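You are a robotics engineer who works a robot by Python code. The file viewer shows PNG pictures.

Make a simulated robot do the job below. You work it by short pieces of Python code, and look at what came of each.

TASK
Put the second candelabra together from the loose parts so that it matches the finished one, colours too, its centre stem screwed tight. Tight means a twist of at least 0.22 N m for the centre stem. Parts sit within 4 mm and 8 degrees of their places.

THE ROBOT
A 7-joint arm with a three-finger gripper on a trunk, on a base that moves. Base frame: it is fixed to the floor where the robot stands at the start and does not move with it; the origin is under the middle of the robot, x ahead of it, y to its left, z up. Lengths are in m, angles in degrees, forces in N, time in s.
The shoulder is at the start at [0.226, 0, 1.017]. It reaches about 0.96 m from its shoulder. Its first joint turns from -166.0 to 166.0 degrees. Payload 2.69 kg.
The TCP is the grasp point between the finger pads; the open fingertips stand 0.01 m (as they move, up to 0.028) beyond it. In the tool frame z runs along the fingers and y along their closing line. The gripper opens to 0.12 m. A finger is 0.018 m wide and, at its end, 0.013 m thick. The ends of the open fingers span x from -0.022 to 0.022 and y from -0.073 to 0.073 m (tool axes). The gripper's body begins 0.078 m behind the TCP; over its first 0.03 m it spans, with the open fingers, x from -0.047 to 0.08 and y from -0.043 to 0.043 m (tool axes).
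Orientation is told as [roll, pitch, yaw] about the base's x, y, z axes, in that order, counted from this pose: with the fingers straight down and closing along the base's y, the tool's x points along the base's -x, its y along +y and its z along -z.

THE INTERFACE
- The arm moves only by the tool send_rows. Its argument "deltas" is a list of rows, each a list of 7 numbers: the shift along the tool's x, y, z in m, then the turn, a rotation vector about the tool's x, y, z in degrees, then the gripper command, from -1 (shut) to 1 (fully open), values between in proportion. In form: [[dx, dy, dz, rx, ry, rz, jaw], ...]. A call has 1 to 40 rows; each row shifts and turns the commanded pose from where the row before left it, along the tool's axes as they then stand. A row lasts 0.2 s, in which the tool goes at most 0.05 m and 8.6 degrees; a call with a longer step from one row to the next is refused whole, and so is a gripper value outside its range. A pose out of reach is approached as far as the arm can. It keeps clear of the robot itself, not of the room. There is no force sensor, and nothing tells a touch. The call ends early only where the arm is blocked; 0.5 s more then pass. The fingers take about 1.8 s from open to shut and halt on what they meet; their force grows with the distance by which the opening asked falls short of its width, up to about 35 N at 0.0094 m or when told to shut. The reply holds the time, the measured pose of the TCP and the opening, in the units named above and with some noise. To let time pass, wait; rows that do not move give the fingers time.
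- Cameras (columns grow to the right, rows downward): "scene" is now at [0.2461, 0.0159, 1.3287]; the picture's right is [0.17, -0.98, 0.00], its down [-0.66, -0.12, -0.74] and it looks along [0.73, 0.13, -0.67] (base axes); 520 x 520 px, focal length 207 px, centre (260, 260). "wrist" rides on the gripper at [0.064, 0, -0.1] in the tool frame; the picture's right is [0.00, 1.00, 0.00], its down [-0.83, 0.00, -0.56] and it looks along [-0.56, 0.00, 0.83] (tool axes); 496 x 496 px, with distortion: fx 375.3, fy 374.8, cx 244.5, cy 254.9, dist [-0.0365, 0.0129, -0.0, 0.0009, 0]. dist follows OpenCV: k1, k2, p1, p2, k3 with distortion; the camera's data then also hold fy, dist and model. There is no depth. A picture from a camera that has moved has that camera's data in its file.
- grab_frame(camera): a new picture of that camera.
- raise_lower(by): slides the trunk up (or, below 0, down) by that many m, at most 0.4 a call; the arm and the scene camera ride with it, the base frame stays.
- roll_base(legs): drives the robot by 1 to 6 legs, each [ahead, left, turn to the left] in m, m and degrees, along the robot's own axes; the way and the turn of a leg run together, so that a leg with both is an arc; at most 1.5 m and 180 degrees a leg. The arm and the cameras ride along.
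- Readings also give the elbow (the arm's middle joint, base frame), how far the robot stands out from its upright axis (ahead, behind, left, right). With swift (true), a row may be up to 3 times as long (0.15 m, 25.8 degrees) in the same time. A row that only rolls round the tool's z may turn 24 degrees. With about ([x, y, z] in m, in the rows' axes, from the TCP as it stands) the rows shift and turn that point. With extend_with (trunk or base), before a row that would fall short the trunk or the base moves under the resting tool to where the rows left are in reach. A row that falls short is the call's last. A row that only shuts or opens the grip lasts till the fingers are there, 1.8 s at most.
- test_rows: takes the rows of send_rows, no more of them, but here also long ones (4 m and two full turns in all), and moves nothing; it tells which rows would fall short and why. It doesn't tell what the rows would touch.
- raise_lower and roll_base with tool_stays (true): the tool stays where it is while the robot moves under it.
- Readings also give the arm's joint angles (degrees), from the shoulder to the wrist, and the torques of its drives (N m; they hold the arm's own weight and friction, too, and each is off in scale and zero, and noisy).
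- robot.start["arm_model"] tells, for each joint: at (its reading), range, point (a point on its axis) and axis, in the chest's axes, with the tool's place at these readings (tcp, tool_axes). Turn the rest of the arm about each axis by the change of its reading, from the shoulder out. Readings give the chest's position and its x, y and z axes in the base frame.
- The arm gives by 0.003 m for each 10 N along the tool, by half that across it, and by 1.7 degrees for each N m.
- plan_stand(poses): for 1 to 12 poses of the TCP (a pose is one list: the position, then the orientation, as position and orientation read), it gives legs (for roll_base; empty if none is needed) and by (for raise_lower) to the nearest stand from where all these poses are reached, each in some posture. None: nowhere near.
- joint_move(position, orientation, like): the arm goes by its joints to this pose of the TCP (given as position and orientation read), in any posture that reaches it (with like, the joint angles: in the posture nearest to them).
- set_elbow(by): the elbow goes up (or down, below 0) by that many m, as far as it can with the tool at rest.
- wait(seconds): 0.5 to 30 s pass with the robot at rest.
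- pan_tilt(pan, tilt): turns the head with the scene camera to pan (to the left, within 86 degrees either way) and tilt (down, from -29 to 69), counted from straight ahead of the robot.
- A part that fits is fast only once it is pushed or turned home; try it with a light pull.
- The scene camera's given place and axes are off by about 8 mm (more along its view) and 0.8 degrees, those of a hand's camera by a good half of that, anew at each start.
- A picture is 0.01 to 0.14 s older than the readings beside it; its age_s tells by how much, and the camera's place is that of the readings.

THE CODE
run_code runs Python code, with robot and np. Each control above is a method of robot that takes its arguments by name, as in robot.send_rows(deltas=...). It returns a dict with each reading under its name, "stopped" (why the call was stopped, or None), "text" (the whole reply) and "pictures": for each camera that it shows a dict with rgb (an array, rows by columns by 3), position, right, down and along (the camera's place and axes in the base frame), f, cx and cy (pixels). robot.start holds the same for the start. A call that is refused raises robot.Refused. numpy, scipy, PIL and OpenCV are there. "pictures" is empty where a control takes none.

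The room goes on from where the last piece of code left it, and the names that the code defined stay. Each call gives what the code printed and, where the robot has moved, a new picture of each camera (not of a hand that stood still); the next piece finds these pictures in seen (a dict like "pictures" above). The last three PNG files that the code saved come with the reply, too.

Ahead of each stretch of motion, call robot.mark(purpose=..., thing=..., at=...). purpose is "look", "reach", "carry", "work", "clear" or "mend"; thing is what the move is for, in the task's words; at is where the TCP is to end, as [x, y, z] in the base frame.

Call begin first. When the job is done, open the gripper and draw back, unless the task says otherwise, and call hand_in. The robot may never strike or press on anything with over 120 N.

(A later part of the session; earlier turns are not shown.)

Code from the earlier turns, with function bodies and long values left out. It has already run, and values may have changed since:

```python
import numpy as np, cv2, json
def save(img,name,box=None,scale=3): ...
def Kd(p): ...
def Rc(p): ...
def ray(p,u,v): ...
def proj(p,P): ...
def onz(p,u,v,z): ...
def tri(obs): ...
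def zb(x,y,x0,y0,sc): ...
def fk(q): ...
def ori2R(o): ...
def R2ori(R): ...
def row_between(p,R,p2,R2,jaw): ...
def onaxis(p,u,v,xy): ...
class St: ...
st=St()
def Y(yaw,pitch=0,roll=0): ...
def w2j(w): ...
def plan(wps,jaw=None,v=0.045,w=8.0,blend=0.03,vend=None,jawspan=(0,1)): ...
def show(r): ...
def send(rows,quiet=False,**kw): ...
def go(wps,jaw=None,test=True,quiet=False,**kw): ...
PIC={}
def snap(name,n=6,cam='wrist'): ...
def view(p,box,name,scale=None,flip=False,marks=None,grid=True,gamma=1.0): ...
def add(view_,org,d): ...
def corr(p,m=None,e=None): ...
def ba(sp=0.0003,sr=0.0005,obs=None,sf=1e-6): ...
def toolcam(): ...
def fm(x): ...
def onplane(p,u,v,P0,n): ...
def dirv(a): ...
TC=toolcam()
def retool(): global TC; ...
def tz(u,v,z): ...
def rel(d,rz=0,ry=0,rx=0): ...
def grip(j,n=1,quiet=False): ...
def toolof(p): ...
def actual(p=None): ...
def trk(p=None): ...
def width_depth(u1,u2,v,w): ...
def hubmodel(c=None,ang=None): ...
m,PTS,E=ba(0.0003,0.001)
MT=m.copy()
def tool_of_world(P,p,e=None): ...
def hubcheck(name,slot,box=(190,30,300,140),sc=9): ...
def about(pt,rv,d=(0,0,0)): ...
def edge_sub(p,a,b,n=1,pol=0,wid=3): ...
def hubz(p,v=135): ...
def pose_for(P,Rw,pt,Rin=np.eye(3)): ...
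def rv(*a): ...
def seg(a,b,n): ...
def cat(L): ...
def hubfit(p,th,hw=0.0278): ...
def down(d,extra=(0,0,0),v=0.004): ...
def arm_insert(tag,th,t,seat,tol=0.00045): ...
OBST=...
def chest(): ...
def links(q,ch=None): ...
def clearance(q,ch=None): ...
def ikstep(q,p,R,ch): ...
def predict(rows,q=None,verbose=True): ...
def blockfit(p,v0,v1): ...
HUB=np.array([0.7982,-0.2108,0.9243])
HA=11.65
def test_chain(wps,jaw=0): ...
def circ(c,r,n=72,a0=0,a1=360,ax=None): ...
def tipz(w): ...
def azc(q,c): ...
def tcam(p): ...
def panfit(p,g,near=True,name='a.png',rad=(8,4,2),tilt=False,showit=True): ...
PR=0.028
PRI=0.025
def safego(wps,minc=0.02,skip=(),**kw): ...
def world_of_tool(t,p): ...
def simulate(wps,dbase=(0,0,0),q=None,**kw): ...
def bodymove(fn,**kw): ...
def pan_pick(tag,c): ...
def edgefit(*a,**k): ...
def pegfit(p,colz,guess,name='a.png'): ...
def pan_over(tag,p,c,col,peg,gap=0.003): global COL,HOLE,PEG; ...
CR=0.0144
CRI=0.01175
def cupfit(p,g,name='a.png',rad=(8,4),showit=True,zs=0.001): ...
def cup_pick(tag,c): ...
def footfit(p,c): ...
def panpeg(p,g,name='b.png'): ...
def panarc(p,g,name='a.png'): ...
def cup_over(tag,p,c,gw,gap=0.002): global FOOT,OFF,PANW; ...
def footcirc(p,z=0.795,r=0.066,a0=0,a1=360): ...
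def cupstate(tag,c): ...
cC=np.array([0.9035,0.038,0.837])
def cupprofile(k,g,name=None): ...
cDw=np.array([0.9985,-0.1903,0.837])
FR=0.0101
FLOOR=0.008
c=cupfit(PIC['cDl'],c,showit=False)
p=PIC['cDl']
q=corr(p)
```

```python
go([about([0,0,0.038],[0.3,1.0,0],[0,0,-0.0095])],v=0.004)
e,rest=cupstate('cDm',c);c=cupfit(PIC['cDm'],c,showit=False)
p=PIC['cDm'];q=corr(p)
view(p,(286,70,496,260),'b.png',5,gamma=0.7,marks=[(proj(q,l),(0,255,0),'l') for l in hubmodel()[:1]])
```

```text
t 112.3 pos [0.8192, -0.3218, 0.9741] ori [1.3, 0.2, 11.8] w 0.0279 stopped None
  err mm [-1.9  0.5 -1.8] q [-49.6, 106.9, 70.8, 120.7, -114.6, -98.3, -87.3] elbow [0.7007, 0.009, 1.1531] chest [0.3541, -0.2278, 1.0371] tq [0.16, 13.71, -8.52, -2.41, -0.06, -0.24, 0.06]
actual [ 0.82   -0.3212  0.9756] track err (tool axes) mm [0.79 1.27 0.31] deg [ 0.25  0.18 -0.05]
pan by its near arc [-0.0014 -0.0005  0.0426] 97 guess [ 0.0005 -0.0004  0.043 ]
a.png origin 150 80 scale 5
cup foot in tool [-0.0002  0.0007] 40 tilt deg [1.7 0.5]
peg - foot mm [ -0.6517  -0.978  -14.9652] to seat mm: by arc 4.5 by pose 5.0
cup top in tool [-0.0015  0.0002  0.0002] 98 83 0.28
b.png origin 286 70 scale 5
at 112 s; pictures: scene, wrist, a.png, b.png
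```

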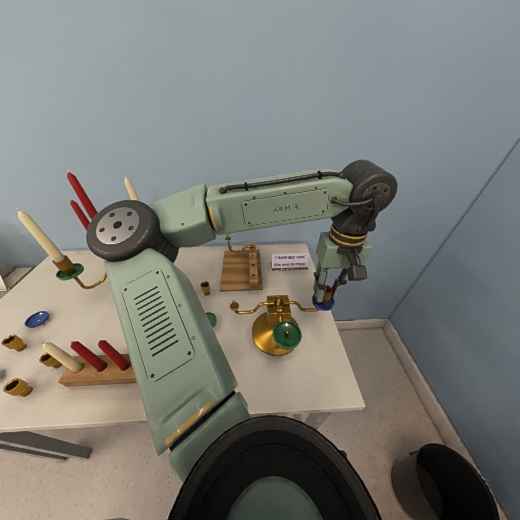

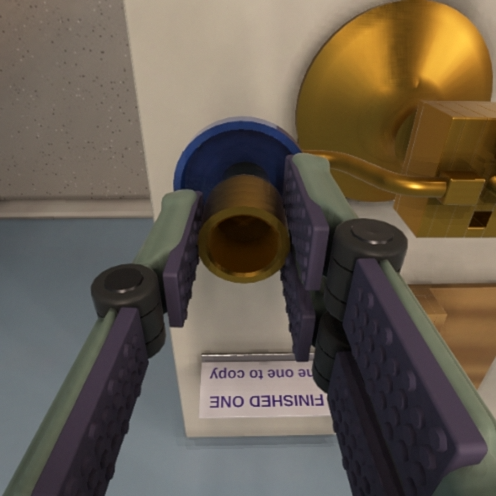

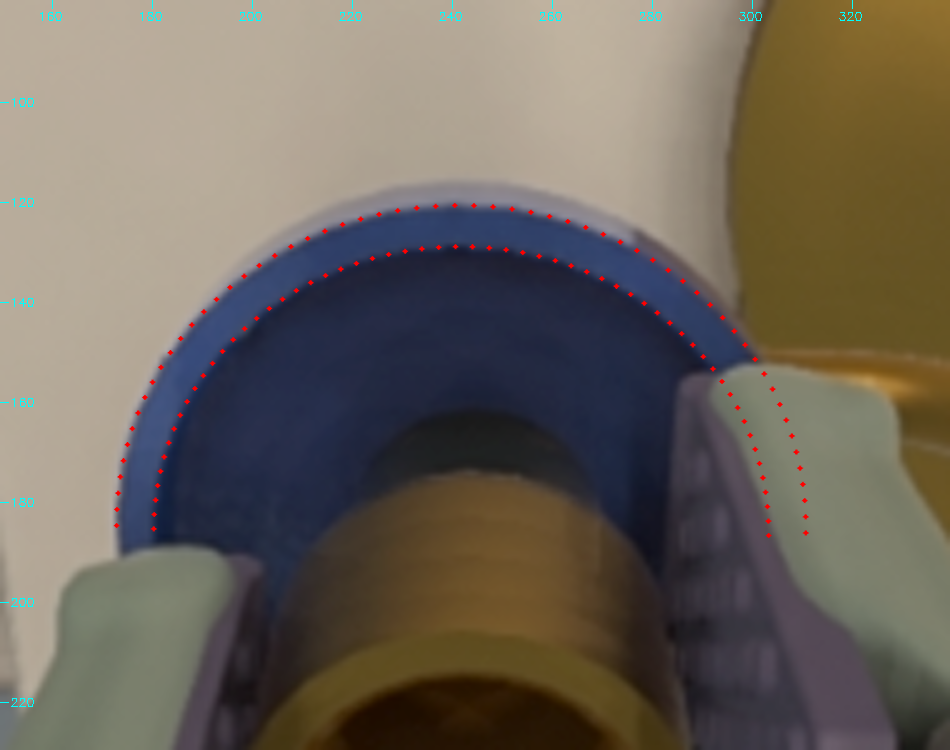

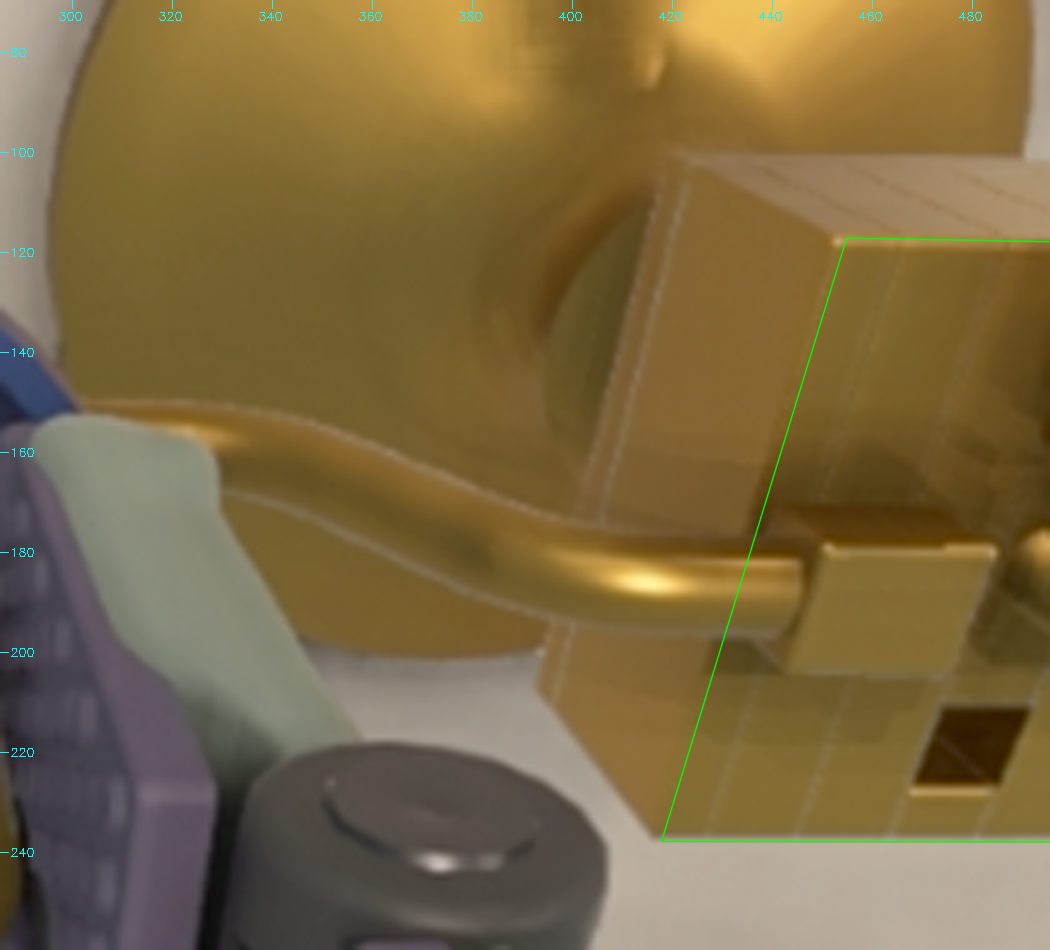

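```python
go([rel([-0.0005,-0.0005,0.0035])],v=0.004,quiet=True)
robot.mark(purpose='clear',thing='cup',at=list(st.p+[0,0,0.04]))
send([[0,0,0,0,0,0,w2j(0.042)]],quiet=True);p=snap('cDn')
go([(st.p+[0.003,0,0.035],Y(HA),0.02),(st.p+[0.045,0.012,0.05],Y(HA+8))],blend=0.012);p=snap('cDo');trk(p)
def stackfit(p,gpan,name='a.png',h0=0.038):
    q=corr(p);a=azc(q,gpan)
    def mp(y):
        ax=rv(y[3]*1e3,y[4]*1e3,0);return cat([circ(y[:3],PR,60,a-125,a+125,ax),circ(y[:3],PRI,60,a-125,a+125,ax)])
    x,inf=edgefit(q,lambda y:circ([y[0],y[1],gpan[2]],PR,60,a-125,a+125),gpan[:2],rad=(8,4))
    x,inf=edgefit(q,mp,[*x,gpan[2],0,0],rad=(3,2,1.5),prior=lambda y:[y[3]/0.002,y[4]/0.002]);m=[inf['uv']];print('pan',x[:3],x[3:]*1e3,inf['inl'])
    ax=rv(x[3]*1e3,x[4]*1e3,0)
    mc=lambda y:cat([circ(y,CR,50,a+60,a+300,ax),circ(y,CR,20,a-55,a+55,ax),circ(y,CRI,30,a-80,a+80,ax)])
    h,inf=edgefit(q,lambda y:mc(x[:3]+ax[:,2]*y[0]),[h0],rad=(6,3,2));print('height if coaxial',h*1e3,inf['inl'])
    y,inf=edgefit(q,mc,x[:3]+ax[:,2]*h[0],rad=(3,2,1.5));print('cup top, free',(ax.T@(y-x[:3]))*1e3,inf['inl']);m.append(inf['uv'])
    u=np.vstack(m);b=[int(max(0,u[:,0].min()-10)),int(max(0,u[:,1].min()-10)),int(min(496,u[:,0].max()+10)),int(min(496,u[:,1].max()+10))]
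    view(p,b,name,gamma=0.7,marks=[(u[::2],(255,0,0))]);return x[:3],y
stackfit(PIC['cDn'],PANW,'b.png');stackfit(p,PANW)
```

```text
t 114.4 pos [0.8652, -0.3105, 1.0207] ori [-0.1, 0.2, 19.9] w 0.0418 stopped None
  err mm [-1.4  0.1 -1.7] q [-48.8, 109.7, 69.5, 109.7, -116.2, -101.1, -87.2] elbow [0.6976, 0.0005, 1.1694] chest [0.3542, -0.2278, 1.0376] tq [0.09, 15.51, -8.82, -2.58, 0.04, 0.04, 0.0]
actual [ 0.8655 -0.3103  1.0206] track err (tool axes) mm [0.99 0.67 1.82] deg [ 0.27  0.2  -0.24]
pan [ 0.8207 -0.3205  0.9329] [1.9683 0.2375] 103
height if coaxial [39.8239] 30
cup top, free [-0.8126  0.5123 40.8205] 86
b.png origin 161 110 scale 5
pan [ 0.8206 -0.3206  0.9334] [1.0119 0.6412] 77
height if coaxial [42.4718] 98
cup top, free [-0.0427 -0.1402 42.8509] 100
a.png origin 184 0 scale 6
at 114 s; pictures: scene, wrist, b.png, a.png
```

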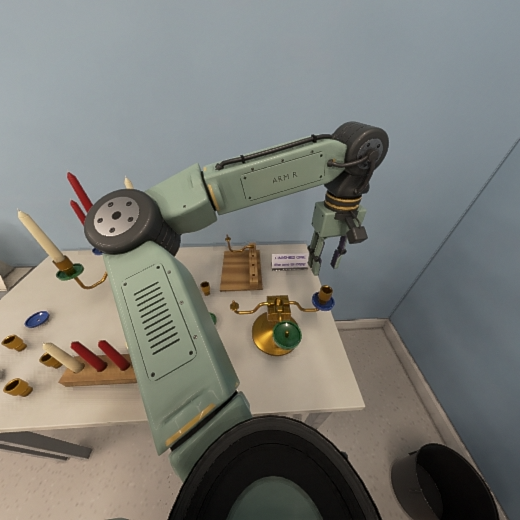

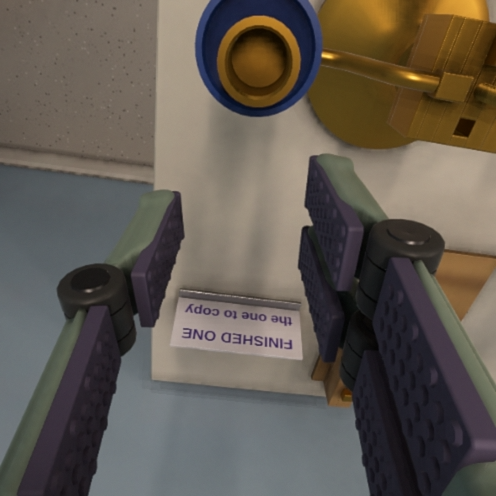

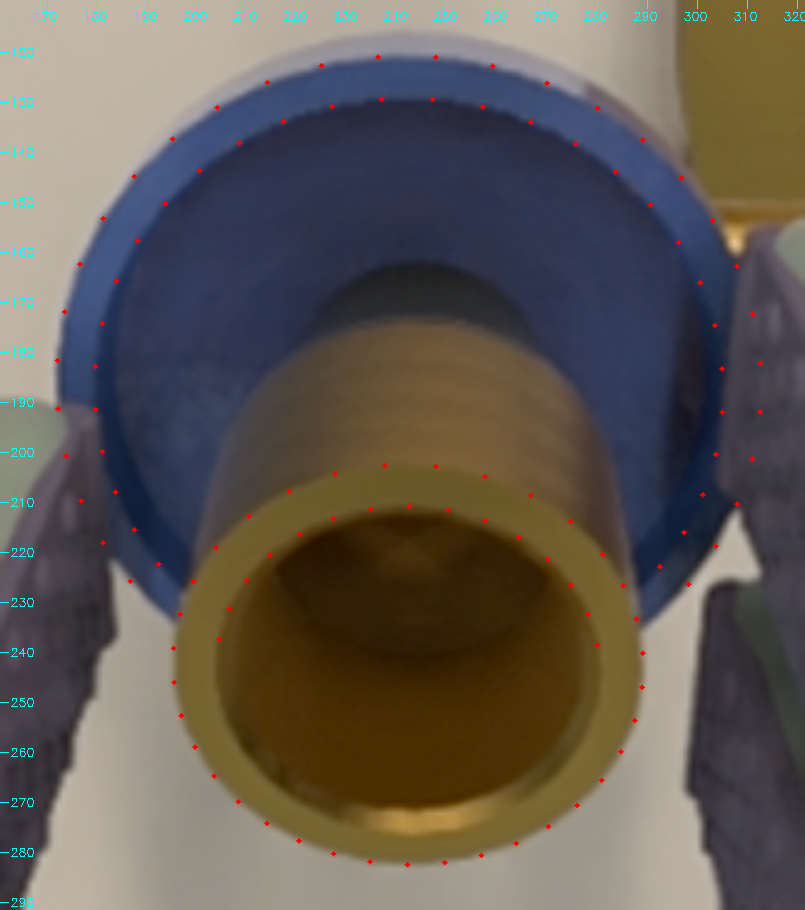

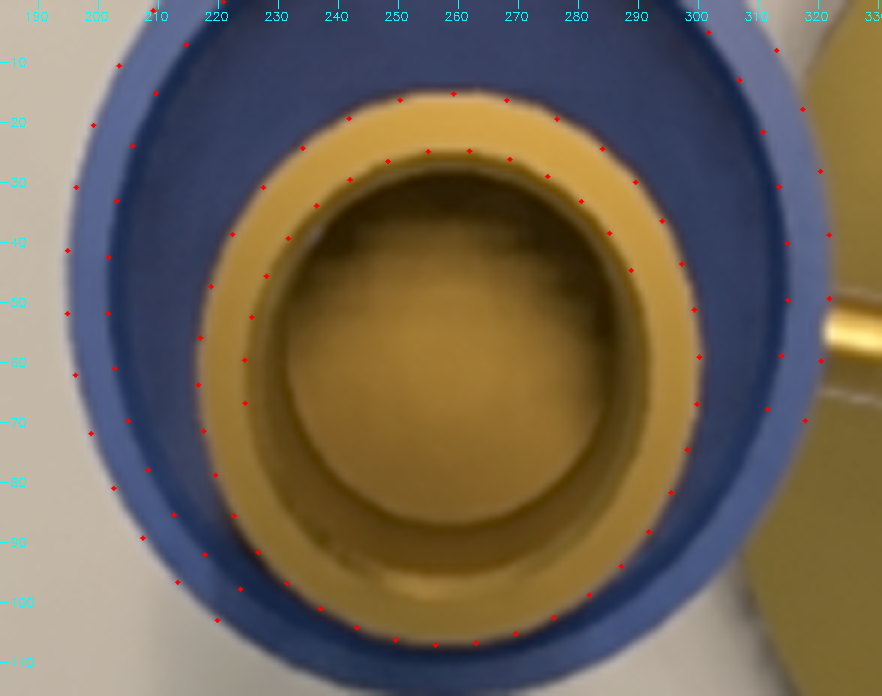

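```python
OBST['rightcup']=(PANW[:2].copy(),0.79,0.975,0.016);PANS={'right':PANW.copy()}
g=PTS['b4']+0.038*dirv(102)
robot.mark(purpose='reach',thing='second tall arm',at=[g[0],g[1],0.829])
safego([([1.0,-0.17,0.99],Y(65)),([g[0]-0.003,g[1]-0.003,0.935],Y(98)),([g[0],g[1]-0.001,0.875],Y(102.3),0.025)],blend=0.03,jaw=w2j(0.028),w=8.5,skip=('hand',))
p=snap('w30');trk(p)
view(p,(180,30,310,420),'b.png',3,gamma=0.7,marks=[(proj(corr(p),[PTS['b4'],PTS['c4']]),(255,0,0))])
```

```text
pred q [ -37.   98.   95.   43. -100.  -93. -108.] elbow [ 0.759 -0.04   1.088] clear [((0.066, 12), ('elbow', 'left')), ((0.083, 12), ('upper', 'frontpan')), ((0.092, 12), ('upper', 'front'))]
t 117.5 pos [1.1174, -0.0407, 0.8729] ori [0.2, 0.1, 102.5] w 0.0279 stopped None
  err mm [-2.8  1.4 -2.1] q [-38.2, 97.8, 94.2, 44.4, -98.7, -92.7, -108.7] elbow [0.7568, -0.038, 1.0853] chest [0.354, -0.2279, 1.0395] tq [0.04, 26.38, -6.8, -0.1, 0.04, 0.02, 0.02]
actual [ 1.1185 -0.0406  0.8725] track err (tool axes) mm [-1.79  1.33  2.52] deg [0.07 0.1  0.  ]
b.png origin 180 30 scale 3
at 117 s; pictures: scene, wrist, b.png
```

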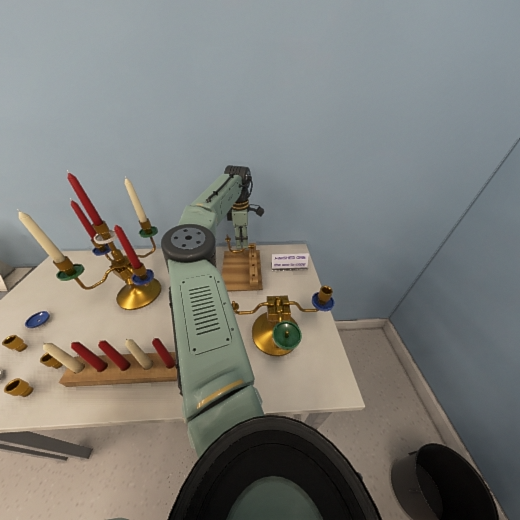

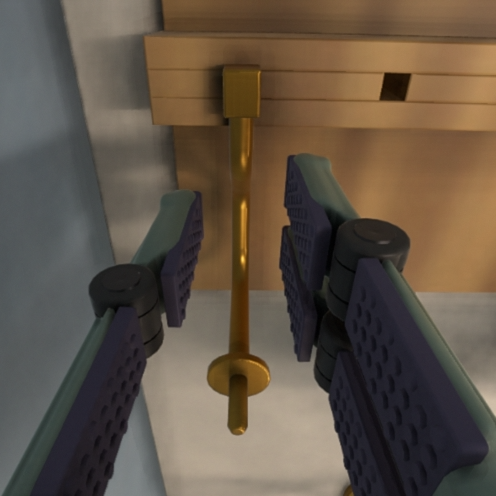

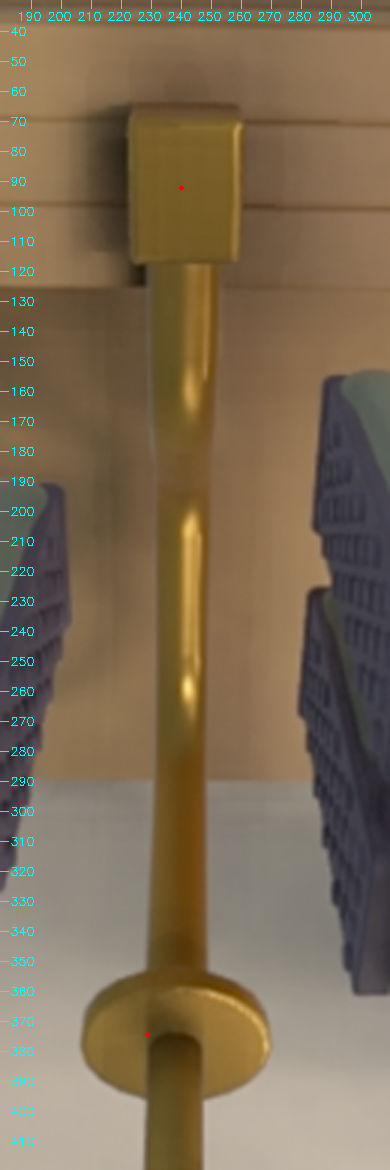

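```python
b=tz(241.7,93.3,0.030);cc=tz(238,377,-0.006);print(b,cc)
y0=b[1]+(cc[1]-b[1])*0.038/(b[0]-cc[0]);yaw=np.degrees(np.arctan2(b[1]-cc[1],b[0]-cc[0]));print(y0,yaw)
dx=b[0]-0.0385
a=rel([dx,y0,0.015],yaw);e=rel([dx,y0,0.030+0.0155],yaw)
go([a,(e[0],e[1],0.012)],jaw=w2j(0.022));p=snap('w31');trk(p)
bf=blockfit(p,105,150);print(bf);mid=np.mean([(l+r)/2 for l,r,v in bf]);dy=tz(mid,128,-0.015)[1];print('dy',dy)
if abs(dy)<0.003:
    send([[0,dy-0.0002,0,0,0,0,w2j(0.014)],[0,0,0,0,0,0,-1]]);snap('w32')
    robot.mark(purpose='carry',thing='second tall arm',at=[0.856,-0.199,0.917])
    go([(st.p+[0,0,0.04],None,0.014)]);snap('w33');trk(PIC['w33'])
    view(PIC['w33'],(190,50,300,180),'b.png',7,gamma=0.7)
```

```text
[ 0.0384 -0.0008  0.03  ] [-0.0568 -0.0012 -0.006 ]
-0.0009290533689702493 0.2618541702459703
t 118.6 pos [1.1176, -0.0423, 0.8266] ori [0.1, 0.1, 102.5] w 0.0223 stopped None
  err mm [-3.4 -0.6 -2.9] q [-38.8, 94.1, 94.5, 46.0, -96.2, -89.6, -109.5] elbow [0.7568, -0.0291, 1.0606] chest [0.3541, -0.2278, 1.0395] tq [-0.03, 26.31, -6.58, 0.13, 0.01, -0.01, -0.05]
actual [ 1.1197 -0.0413  0.8274] track err (tool axes) mm [-0.66  1.22  2.05] deg [ 0.    0.05 -0.29]
[(np.float64(213.2), np.float64(269.0), 105), (np.float64(214.4), np.float64(267.8), 150)]
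dy -0.000605116511385408
t 119.9 pos [1.1193, -0.0409, 0.8264] ori [0.0, 0.1, 101.9] w 0.0082 stopped None
  err mm [-2.5  0.7 -3.1] q [-38.5, 94.0, 94.4, 45.5, -96.1, -89.6, -108.8] elbow [0.7591, -0.036, 1.0612] chest [0.354, -0.2278, 1.0395] tq [0.37, 26.75, -6.72, 0.22, 0.03, 0.12, 0.06]
t 121.0 pos [1.1184, -0.0413, 0.8688] ori [0.1, 0.2, 101.9] w 0.0082 stopped None
  err mm [-3.4  0.3 -0.7] q [-38.0, 98.3, 95.3, 44.0, -99.7, -92.3, -107.9] elbow [0.7585, -0.0371, 1.082] chest [0.3538, -0.2284, 1.0342] tq [1.28, 26.6, -6.87, -0.69, 0.01, -0.11, 0.07]
actual [ 1.1192 -0.0403  0.8686] track err (tool axes) mm [-1.77  2.26  0.91] deg [0.02 0.1  0.15]
b.png origin 190 50 scale 7
at 121 s; pictures: scene, wrist, b.png
```

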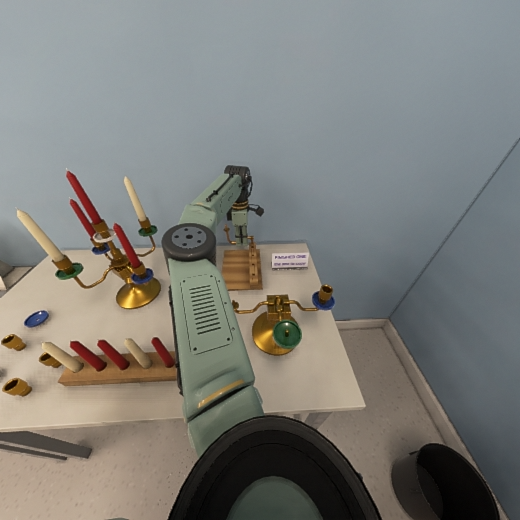

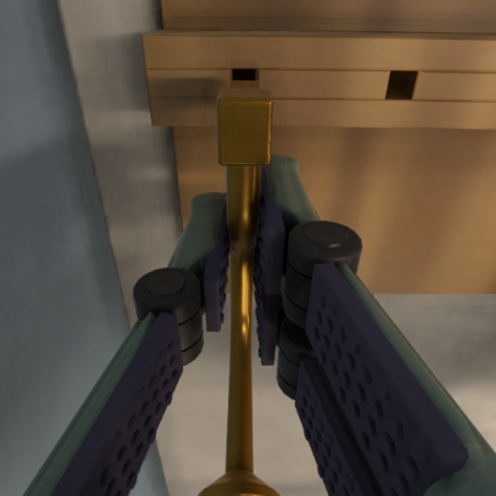

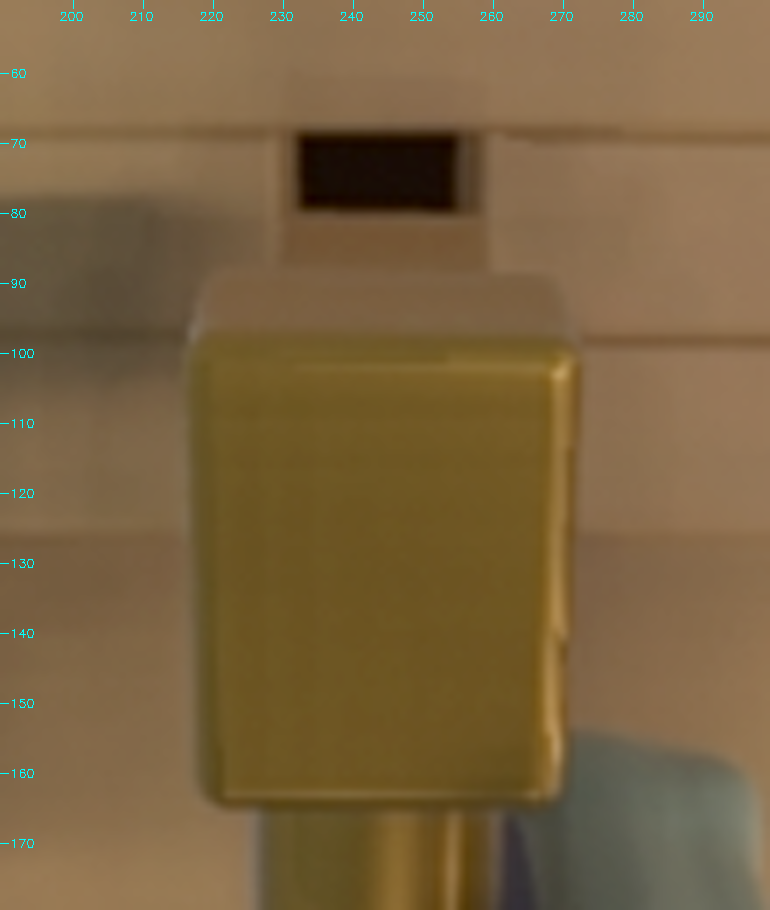

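```python
b1_=width_depth(216.4,272.4,100,0.012);b2_=width_depth(218.3,270,164.5,0.012);print(b1_,b2_)
zb_=(b1_[2]+b2_[2])/2;ten=tz(244.4,80,zb_+0.0315);print('tenon inner edge',ten)
TEN=ten-[0.004,0,0];SEAT=zb_+0.0064;RIN=rv(0,1.2,0)@rv(0,0,0.5)
def hubfit(p,th,hw=0.0278):
    q=corr(p)
    def model(x):
        c=x[:3];u=dirv(th+x[3]*1e3);v=dirv(th+90+x[3]*1e3)
        return cat([seg(c+hw*u+0.009*v,c+hw*u+0.026*v,14),seg(c+hw*u-0.009*v,c+hw*u-0.026*v,14),seg(c+0.026*u+hw*v,c+0.008*u+hw*v,14),seg(c+0.026*u-hw*v,c+0.008*u-hw*v,14)])
    x,inf=edgefit(q,model,[*HUB,0],rad=(14,9,4,2.5),prior=lambda y:[y[3]/0.001,(y[2]-HUB[2])/0.004])
    sl=x[:3]+0.018*dirv(th+x[3]*1e3);t=tool_of_world(sl,p)
    print('hub',x[:3],'yaw dev %.2f'%(x[3]*1e3),inf['n'],inf['inl'],'slot in tool',t)
    view(p,(120,20,370,190),'a.png',4,gamma=0.7,marks=[(inf['uv'],(0,255,0))])
    if inf['inl']<38: raise Exception('hub fit poor')
    return t
th=HA;sl=HUB+0.018*dirv(th)
tp,tR=pose_for(sl+[0,0,0.006],Y(th),TEN,RIN)
safego([(st.p+[-0.012,-0.004,0.05],Y(100)),([0.98,-0.12,0.975],Y(55)),(tp+[0.012,0.004,0.04],Y(th+3)),(tp+[0.001,-0.001,0.001],tR,0.02)],w=8.5,blend=0.04,skip=('hand',))
p=snap('w34');trk(p);t=hubfit(p,th)
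```

```text
[ 0.0451  0.     -0.0141] [ 0.031   0.0002 -0.0151]
tenon inner edge [0.0443 0.     0.0169]
pred q [ -66.  103.   74.  119. -109.  -97.  -68.] elbow [0.625 0.076 1.127] clear [((0.072, 0), ('elbow', 'left')), ((0.084, 0), ('upper', 'frontpan')), ((0.093, 0), ('upper', 'front'))]
t 124.5 pos [0.8547, -0.1985, 0.9492] ori [0.1, -0.9, 12.5] w 0.0082 stopped None
  err mm [-1.2  1.3  0.2] q [-66.2, 102.2, 73.2, 119.4, -108.3, -97.9, -68.8] elbow [0.6259, 0.0775, 1.1238] chest [0.3545, -0.2286, 1.0359] tq [0.55, 14.65, -8.98, -1.6, 0.1, 0.0, -0.04]
actual [ 0.8542 -0.1977  0.9504] track err (tool axes) mm [ 1.24  2.42 -1.4 ] deg [ 0.07  0.41 -0.29]
hub [ 0.7971 -0.2105  0.9252] yaw dev 0.12 51 41 slot in tool [ 0.0408 -0.0004  0.0246]
a.png origin 120 20 scale 4
at 124 s; pictures: scene, wrist, a.png
```

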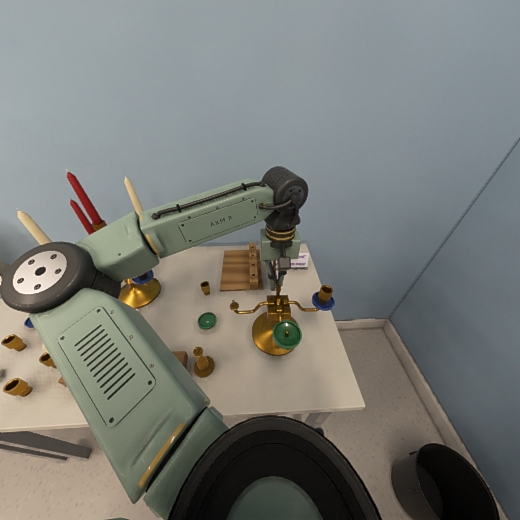

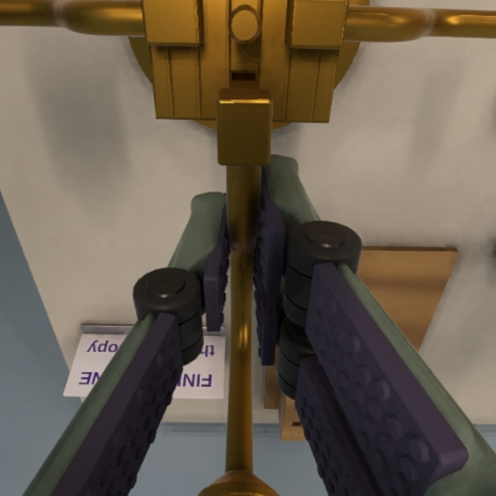

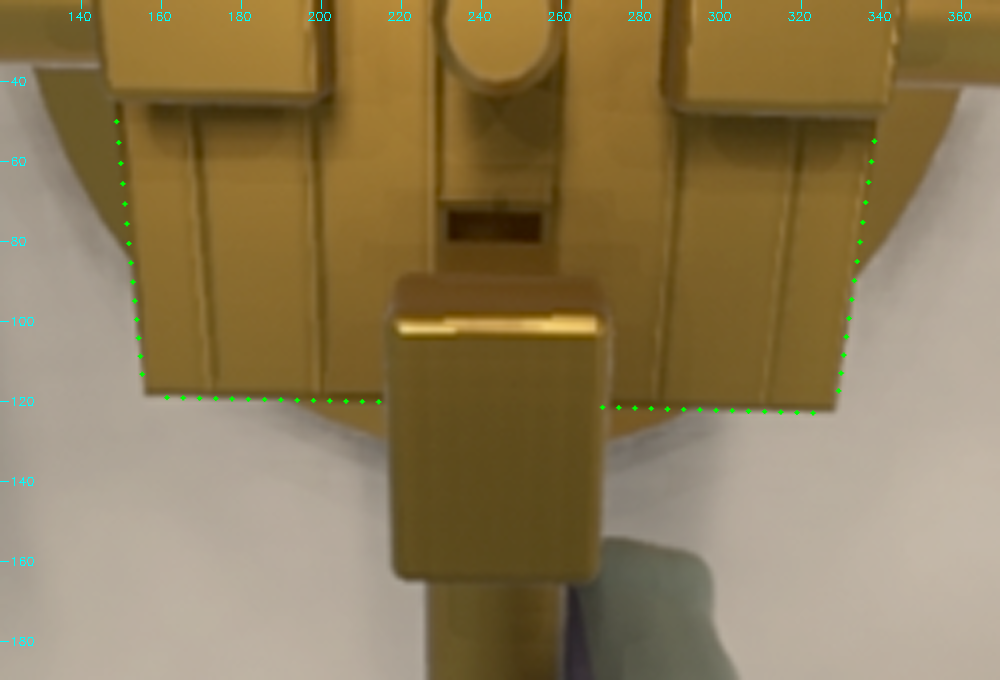

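```python
t=arm_insert('a4',th,t,SEAT)
if t[2]<TEN[2]-0.003 and np.abs(t-TEN)[:2].max()<0.001:
    down(t[2]-SEAT+0.0015,v=0.005);p=snap('a4_s');trk(p);t=hubfit(p,th);print('seat',SEAT)
```

```text
hub [ 0.7979 -0.2114  0.9243] yaw dev -0.04 54 46 slot in tool [0.0403 0.0009 0.0183]
a.png origin 120 20 scale 4
hub [ 0.7981 -0.212   0.9241] yaw dev 0.00 53 46 slot in tool [ 0.0406 -0.      0.0178]
a.png origin 120 20 scale 4
t 127.3 pos [0.8527, -0.2004, 0.9363] ori [0.0, -0.9, 12.5] w 0.0082 stopped None
  err mm [-2.7 -0.9 -0.5] q [-66.5, 101.6, 74.9, 120.4, -107.0, -96.5, -69.1] elbow [0.6263, 0.0809, 1.1183] chest [0.3546, -0.2286, 1.0363] tq [0.84, 14.42, -8.48, -1.76, -0.09, -0.16, 0.08]
actual [ 0.8551 -0.2002  0.936 ] track err (tool axes) mm [ 0.47 -0.59  0.86] deg [ 0.16  0.35 -0.3 ]
hub [ 0.7984 -0.2125  0.9242] yaw dev 0.06 52 50 slot in tool [ 0.0402 -0.      0.0112]
a.png origin 120 20 scale 4
t 128.8 pos [0.8536, -0.1986, 0.9178] ori [-0.3, -0.9, 12.5] w 0.0082 stopped None
  err mm [-1.8  0.9  1.8] q [-66.6, 99.9, 76.9, 121.6, -104.6, -95.1, -69.3] elbow [0.6255, 0.0806, 1.1068] chest [0.3533, -0.228, 1.0366] tq [-0.29, 14.3, -6.97, -0.73, 0.14, -0.46, 0.07]
actual [ 0.8545 -0.1993  0.9175] track err (tool axes) mm [ 0.83  0.39 -1.6 ] deg [ 0.36  0.28 -0.29]
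hub [ 0.7977 -0.2112  0.9249] yaw dev 0.13 56 56 slot in tool [ 0.0399  0.0004 -0.008 ]
a.png origin 120 20 scale 4
seat -0.008210116474519084
at 129 s; pictures: scene, wrist, a.png
```

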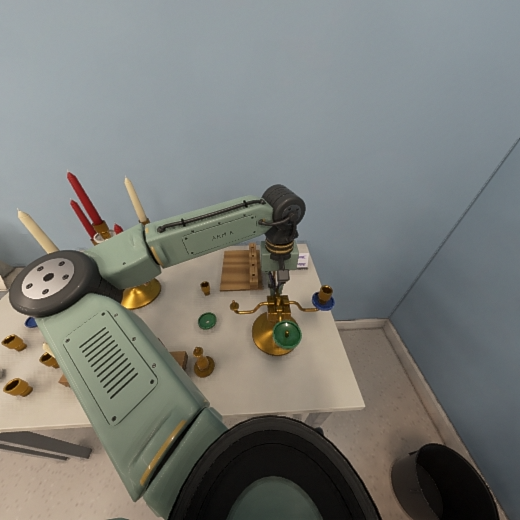

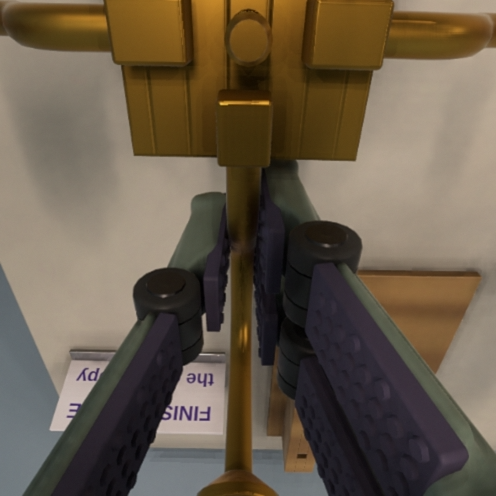

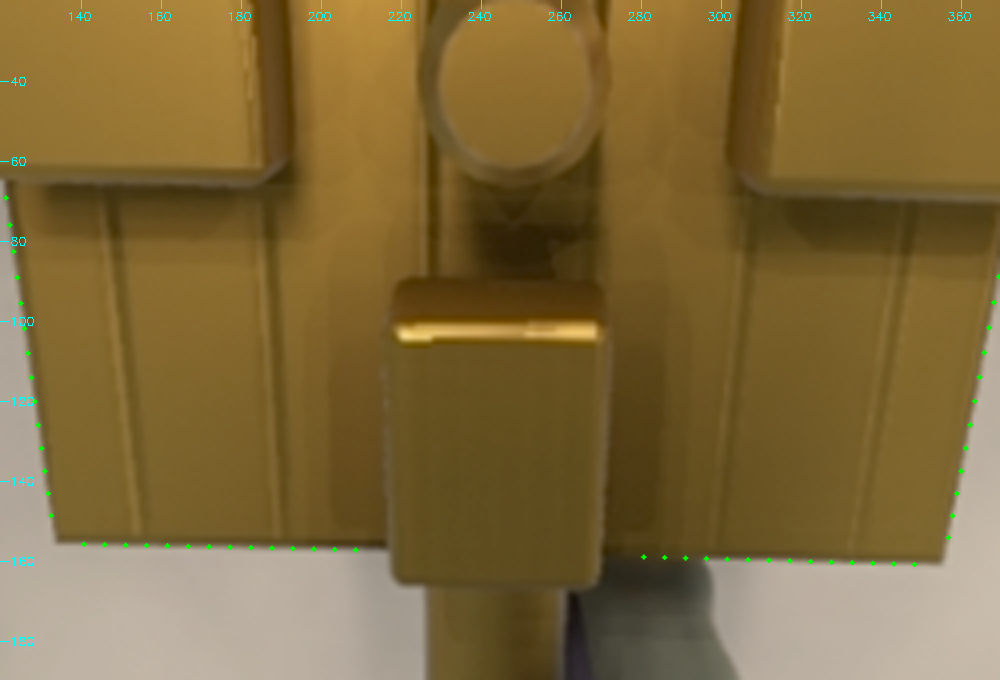

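```python
OBST['back']=((HUB+0.113*dirv(HA))[:2],0.79,0.992,0.012)
view(PIC['w1'],(315,232,390,330),'a.png',10,gamma=0.7)
view(PIC['g2j'],(436,5,496,100),'b.png',10,gamma=0.7)
p=snap('sy',cam='scene');view(p,(180,335,230,390),'c.png',16,gamma=0.7)
W1c=corr(PIC['w1'],MT,E['w1'])
sb=onz(W1c,346.5,260.5,0.7945);print('stem foot',sb)
print(test_chain([(st.p+[0,0,0.115],Y(12)),([sb[0],sb[1],1.0],Y(12)),([sb[0],sb[1],0.90],Y(12)),([sb[0],sb[1],0.82],Y(12))]))
```

```text
a.png origin 315 232 scale 10
b.png origin 436 5 scale 10
c.png origin 180 335 scale 16
stem foot [ 0.6697 -0.0397  0.7945]
every row is in reach
at 129 s; pictures: scene, wrist, a.png, b.png, c.png
```

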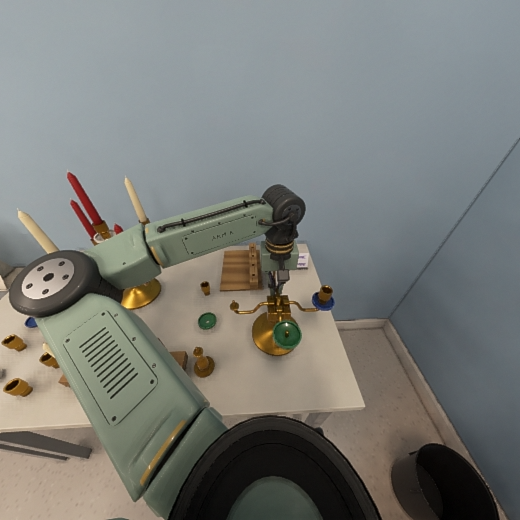

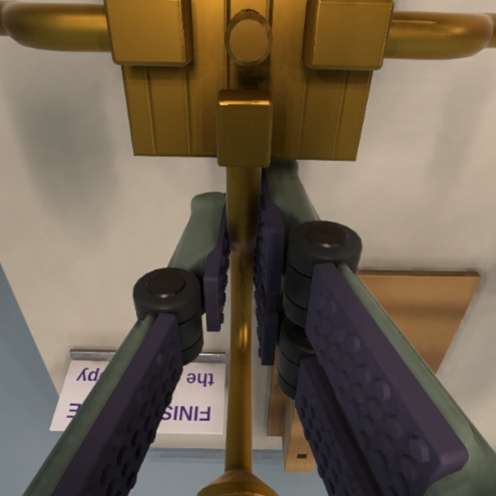

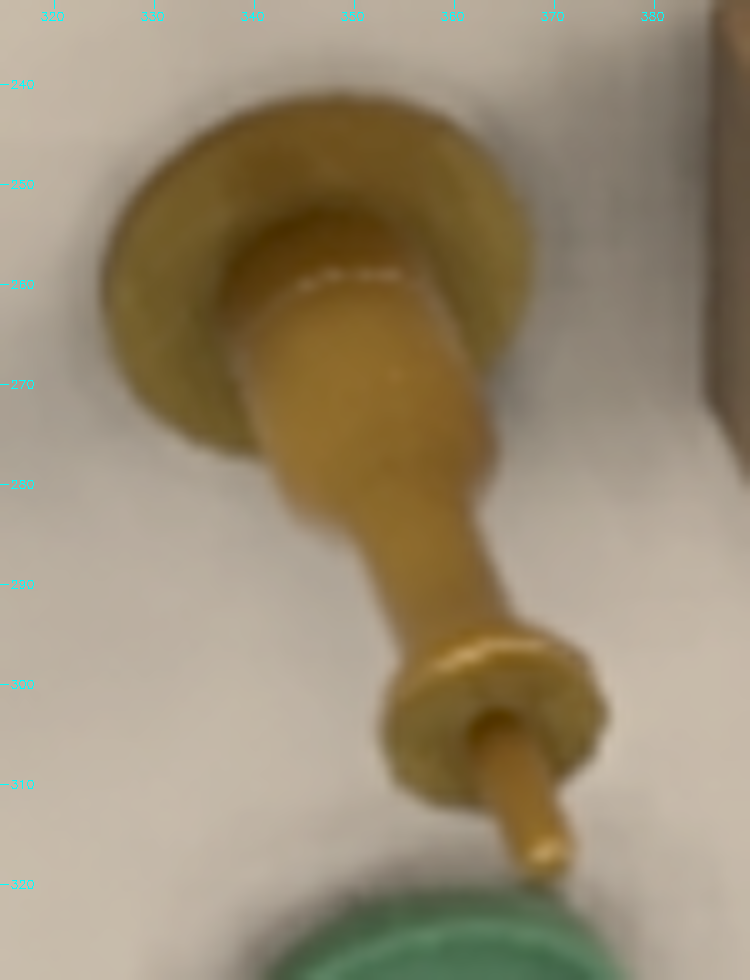

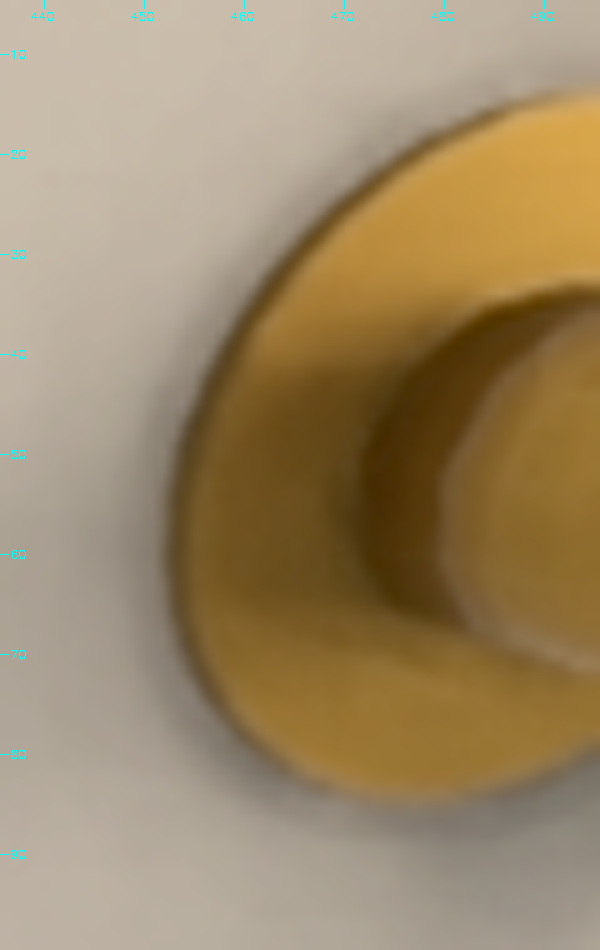

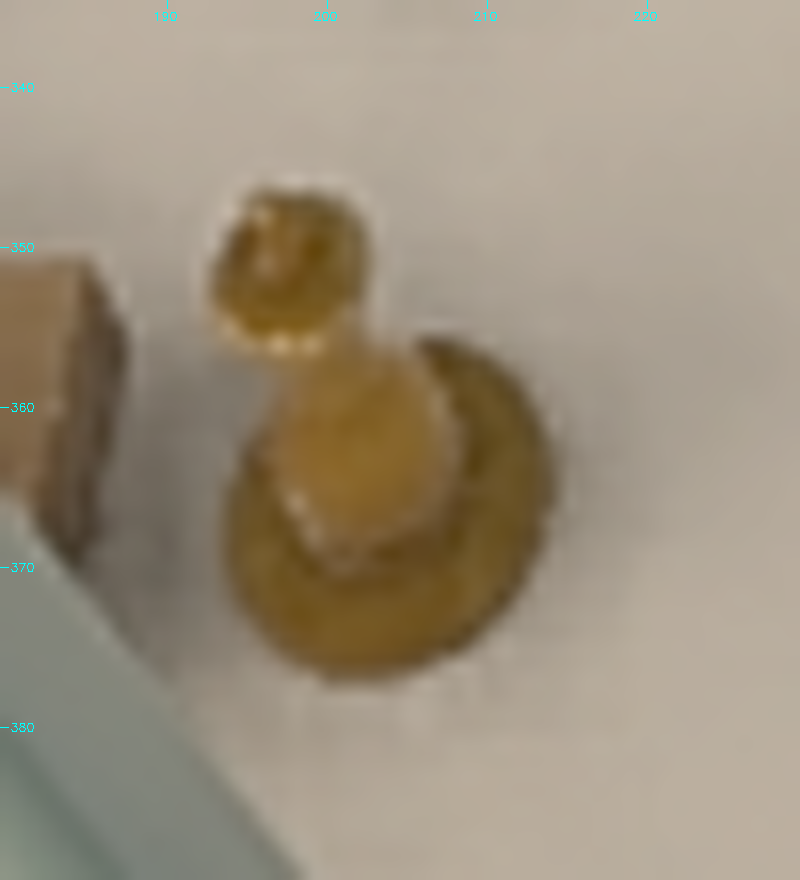

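```python
for nm,xy in {'collar':(497,728),'pegtop':(546,860),'thick top':(395,455),'thick bottom':(345,345)}.items(): print(nm,onaxis(W1c,*zb(*xy,315,232,10),sb[:2]))
print('cand',tri([(corr(PIC['w0']),*zb(27,785,0,0,2)),(PIC['s0'],*zb(176,627,250,180,7))]),onz(W1c,422,266,0.827))
robot.mark(purpose='clear',thing='second tall arm',at=list(st.p+[0,0,0.1]))
send([[0,0,-0.002,0,0,0,w2j(0.03)],[0,0,0,0,0,0,w2j(0.03)]],quiet=True)
robot.mark(purpose='reach',thing='centre stem',at=[sb[0],sb[1],0.825])
p0=st.p.copy()
safego([(p0+[-0.003,0,0.085],Y(12),0.03),([0.78,-0.12,1.03],Y(50)),([sb[0]+0.01,sb[1]-0.008,0.99],Y(92)),([sb[0],sb[1],0.935],Y(99),0.025)],w=8.5,blend=0.025,jaw=w2j(0.044),jawspan=(0.4,1),skip=('hand',))
p=snap('st0');trk(p);view(p,(130,60,360,330),'a.png',4,gamma=0.7)
```

```text
collar [ 0.6696 -0.0395  0.8748]
pegtop [ 0.6697 -0.0398  0.8944]
thick top [ 0.6692 -0.0388  0.8283]
thick bottom [ 0.6695 -0.0394  0.8063]
cand (array([0.6356, 0.0456, 0.9506]), [array([-0.3, -3.1]), array([-0.1, -0.9])]) [0.6539 0.0358 0.827 ]
pred q [-115.  104.   68.  139. -116.  -93. -127.] elbow [0.338 0.1   1.136] clear [((0.085, 0), ('elbow', 'cand1')), ((0.088, 0), ('elbow', 'cand0')), ((0.092, 0), ('elbow', 'cand2'))]
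t 133.2 pos [0.667, -0.0407, 0.9341] ori [0.1, 0.1, 99.2] w 0.0445 stopped None
  err mm [-2.7 -1.  -0.9] q [-115.8, 104.1, 68.2, 139.6, -115.9, -92.7, -126.5] elbow [0.3341, 0.0973, 1.138] chest [0.3535, -0.228, 1.0366] tq [0.19, 12.1, -7.53, -3.28, -0.1, -0.12, 0.07]
actual [ 0.6686 -0.0393  0.9353] track err (tool axes) mm [-0.55  0.95 -0.34] deg [-0.04  0.23 -0.19]
a.png origin 130 60 scale 4
at 133 s; pictures: scene, wrist, a.png
```

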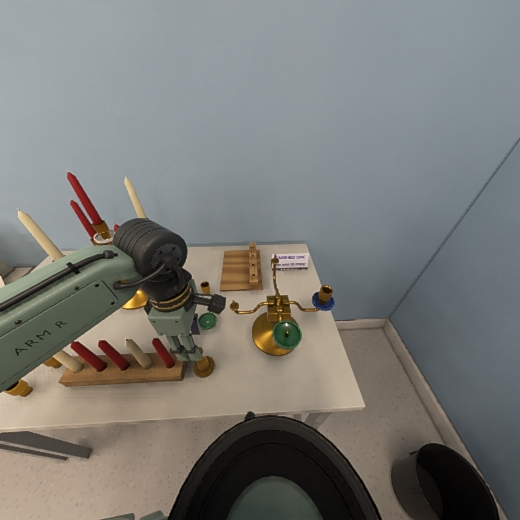

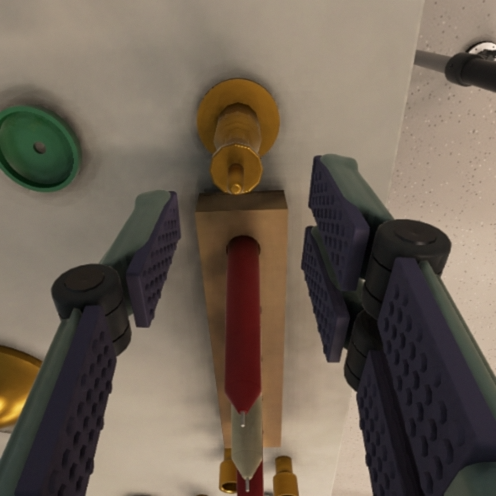

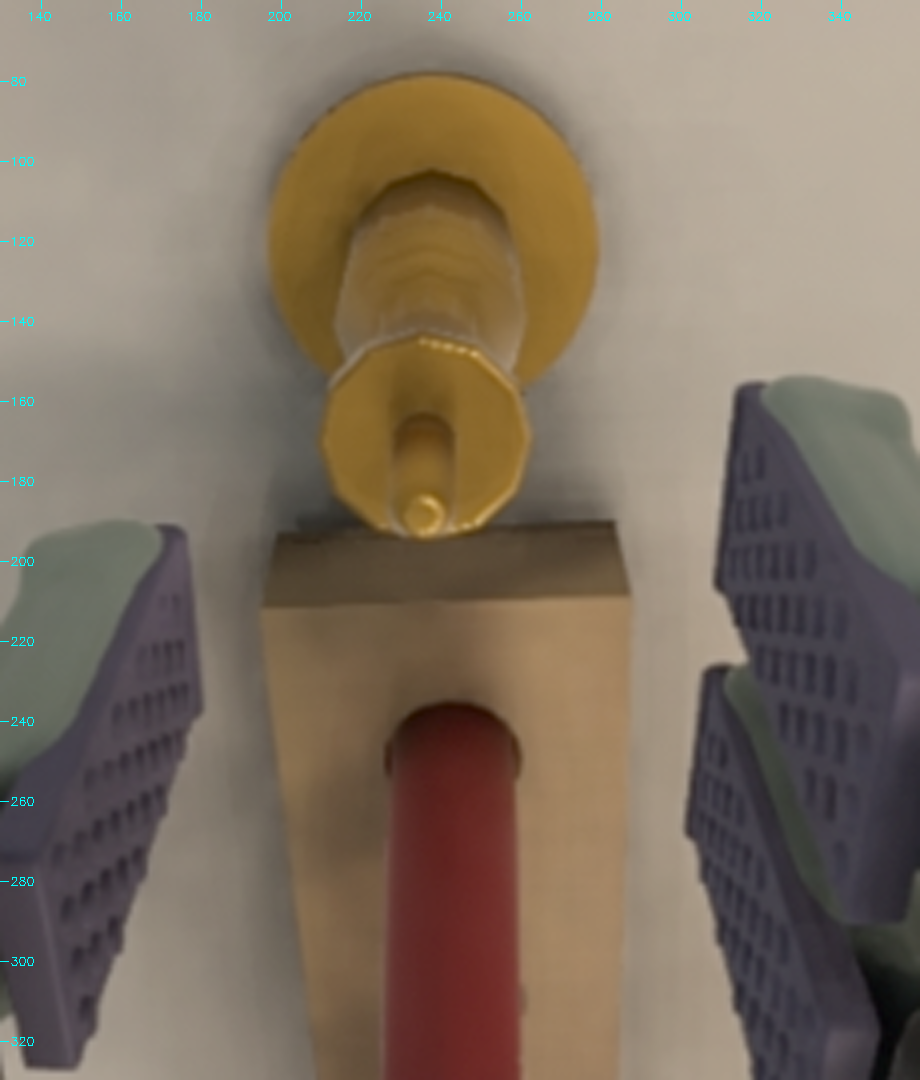

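```python
q=tcam(p);a,R=actual(p)
zf=a[2]-0.795;g=tz(238.3,118,zf)
xf,inf=edgefit(q,lambda y:circ([y[0],y[1],zf],y[2],60,-125,125),[g[0],g[1],0.0255],rad=(4,2,1.5));print('flange',xf*1e3,zf,inf['med'])
zc=a[2]-0.8748;g=tz(236.5,169,zc)
xc,inf=edgefit(q,lambda y:circ([y[0],y[1],zc],y[2],60),[g[0],g[1],0.0118],rad=(3,2,1.5));print('collar',xc*1e3,zc)
print('peg top',onplane(TC,235.5,188.3,np.array([xf[0],0,0]),np.array([1.,0,0])),'collar on axis',onplane(TC,236.5,169,np.array([xf[0],0,0]),np.array([1.,0,0])))
print('grip width',onplane(TC,213.5,138,np.array([xf[0],0,0]),np.array([1.,0,0])),onplane(TC,261.5,138,np.array([xf[0],0,0]),np.array([1.,0,0])))
ch=tz(243.3,249.5,a[2]-0.8215);print('candle hole',ch,world_of_tool(ch,p));tip=onplane(TC,243,412,ch,np.array([1.,0,0]));print('candle tip',tip,a[2]-tip[2])
print('block top corners',tz(195,211.5,a[2]-0.8215),tz(287.5,208.5,a[2]-0.8215),'foot',tz(198.5,193,a[2]-0.791),tz(283.5,190,a[2]-0.791))
view(p,(200,330,320,496),'b.png',6,gamma=0.7)
```

```text
flange [ 0.4654 -3.5938 25.8325] 0.14033897959694064 0.09138607124556014
collar [ 0.634  -3.1358 11.5577] 0.060538979596940656
peg top [ 0.0005 -0.003   0.0408] collar on axis [ 0.0005 -0.003   0.0621]
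grip width [ 0.0005 -0.0165  0.109 ] [0.0005 0.0101 0.11  ]
candle hole [-0.0761  0.0007  0.1138] [0.6557 0.0353 0.8212]
candle tip [-0.0761  0.0009 -0.0082] 0.9435369891907923
block top corners [-0.0477 -0.0302  0.1138] [-0.0449  0.0283  0.1138] foot [-0.0488 -0.0311  0.1443] [-0.0459  0.0285  0.1443]
b.png origin 200 330 scale 6
at 133 s; pictures: b.png
```

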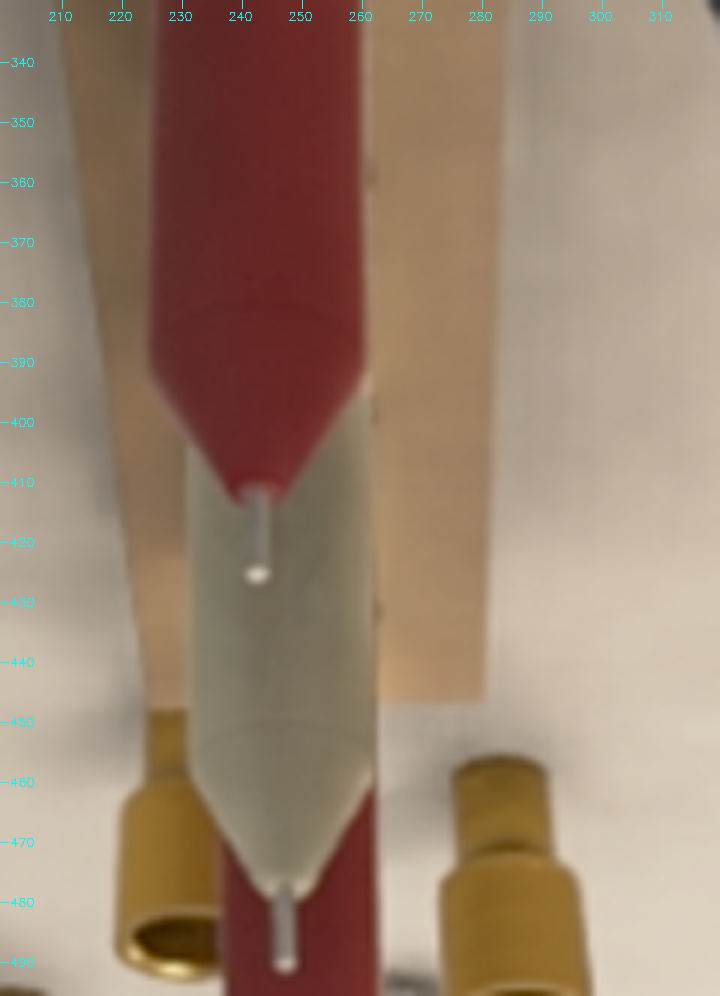

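```python
SR=0.0259
def flangefit(p,g,name='a.png',rad=(8,4,2),zs=0.0005):
    q=tcam(p)
    x,inf=edgefit(q,lambda y:circ(y,SR,60,-58,58),g,rad=rad,prior=lambda y:[(y[2]-g[2])/zs*0.3])
    print('flange top in tool',x,inf['n'],inf['inl'])
    view(p,(150,100,340,400),name,3,gamma=0.7,marks=[(inf['uv'][::2],(255,0,0))]);return x
dz=a[2]-0.823
go([rel([0.0005,-0.0033,0.02]),rel([0.0005,-0.0033,dz-0.03]),(*rel([0.0005,-0.0033,dz]),0.015)],v=0.03,jaw=w2j(0.040),blend=0.005)
p=snap('st1');a,R=trk(p);f=flangefit(p,np.array([0,0,a[2]-0.795]))
```

```text
t 134.7 pos [0.6717, -0.0414, 0.8216] ori [0.1, 0.1, 99.2] w 0.0399 stopped None
  err mm [-1.3 -1.7 -1.1] q [-113.6, 97.7, 88.6, 144.3, -95.9, -84.5, -129.8] elbow [0.3429, 0.1133, 1.0838] chest [0.3542, -0.2286, 1.0395] tq [0.01, 12.45, -6.88, 0.27, 0.01, 0.02, 0.0]
actual [ 0.6707 -0.0416  0.8216] track err (tool axes) mm [1.53 2.59 1.04] deg [-0.07  0.34 -0.23]
flange top in tool [-0.0007 -0.0002  0.0311] 54 51
a.png origin 150 100 scale 3
at 135 s; pictures: scene, wrist, a.png
```

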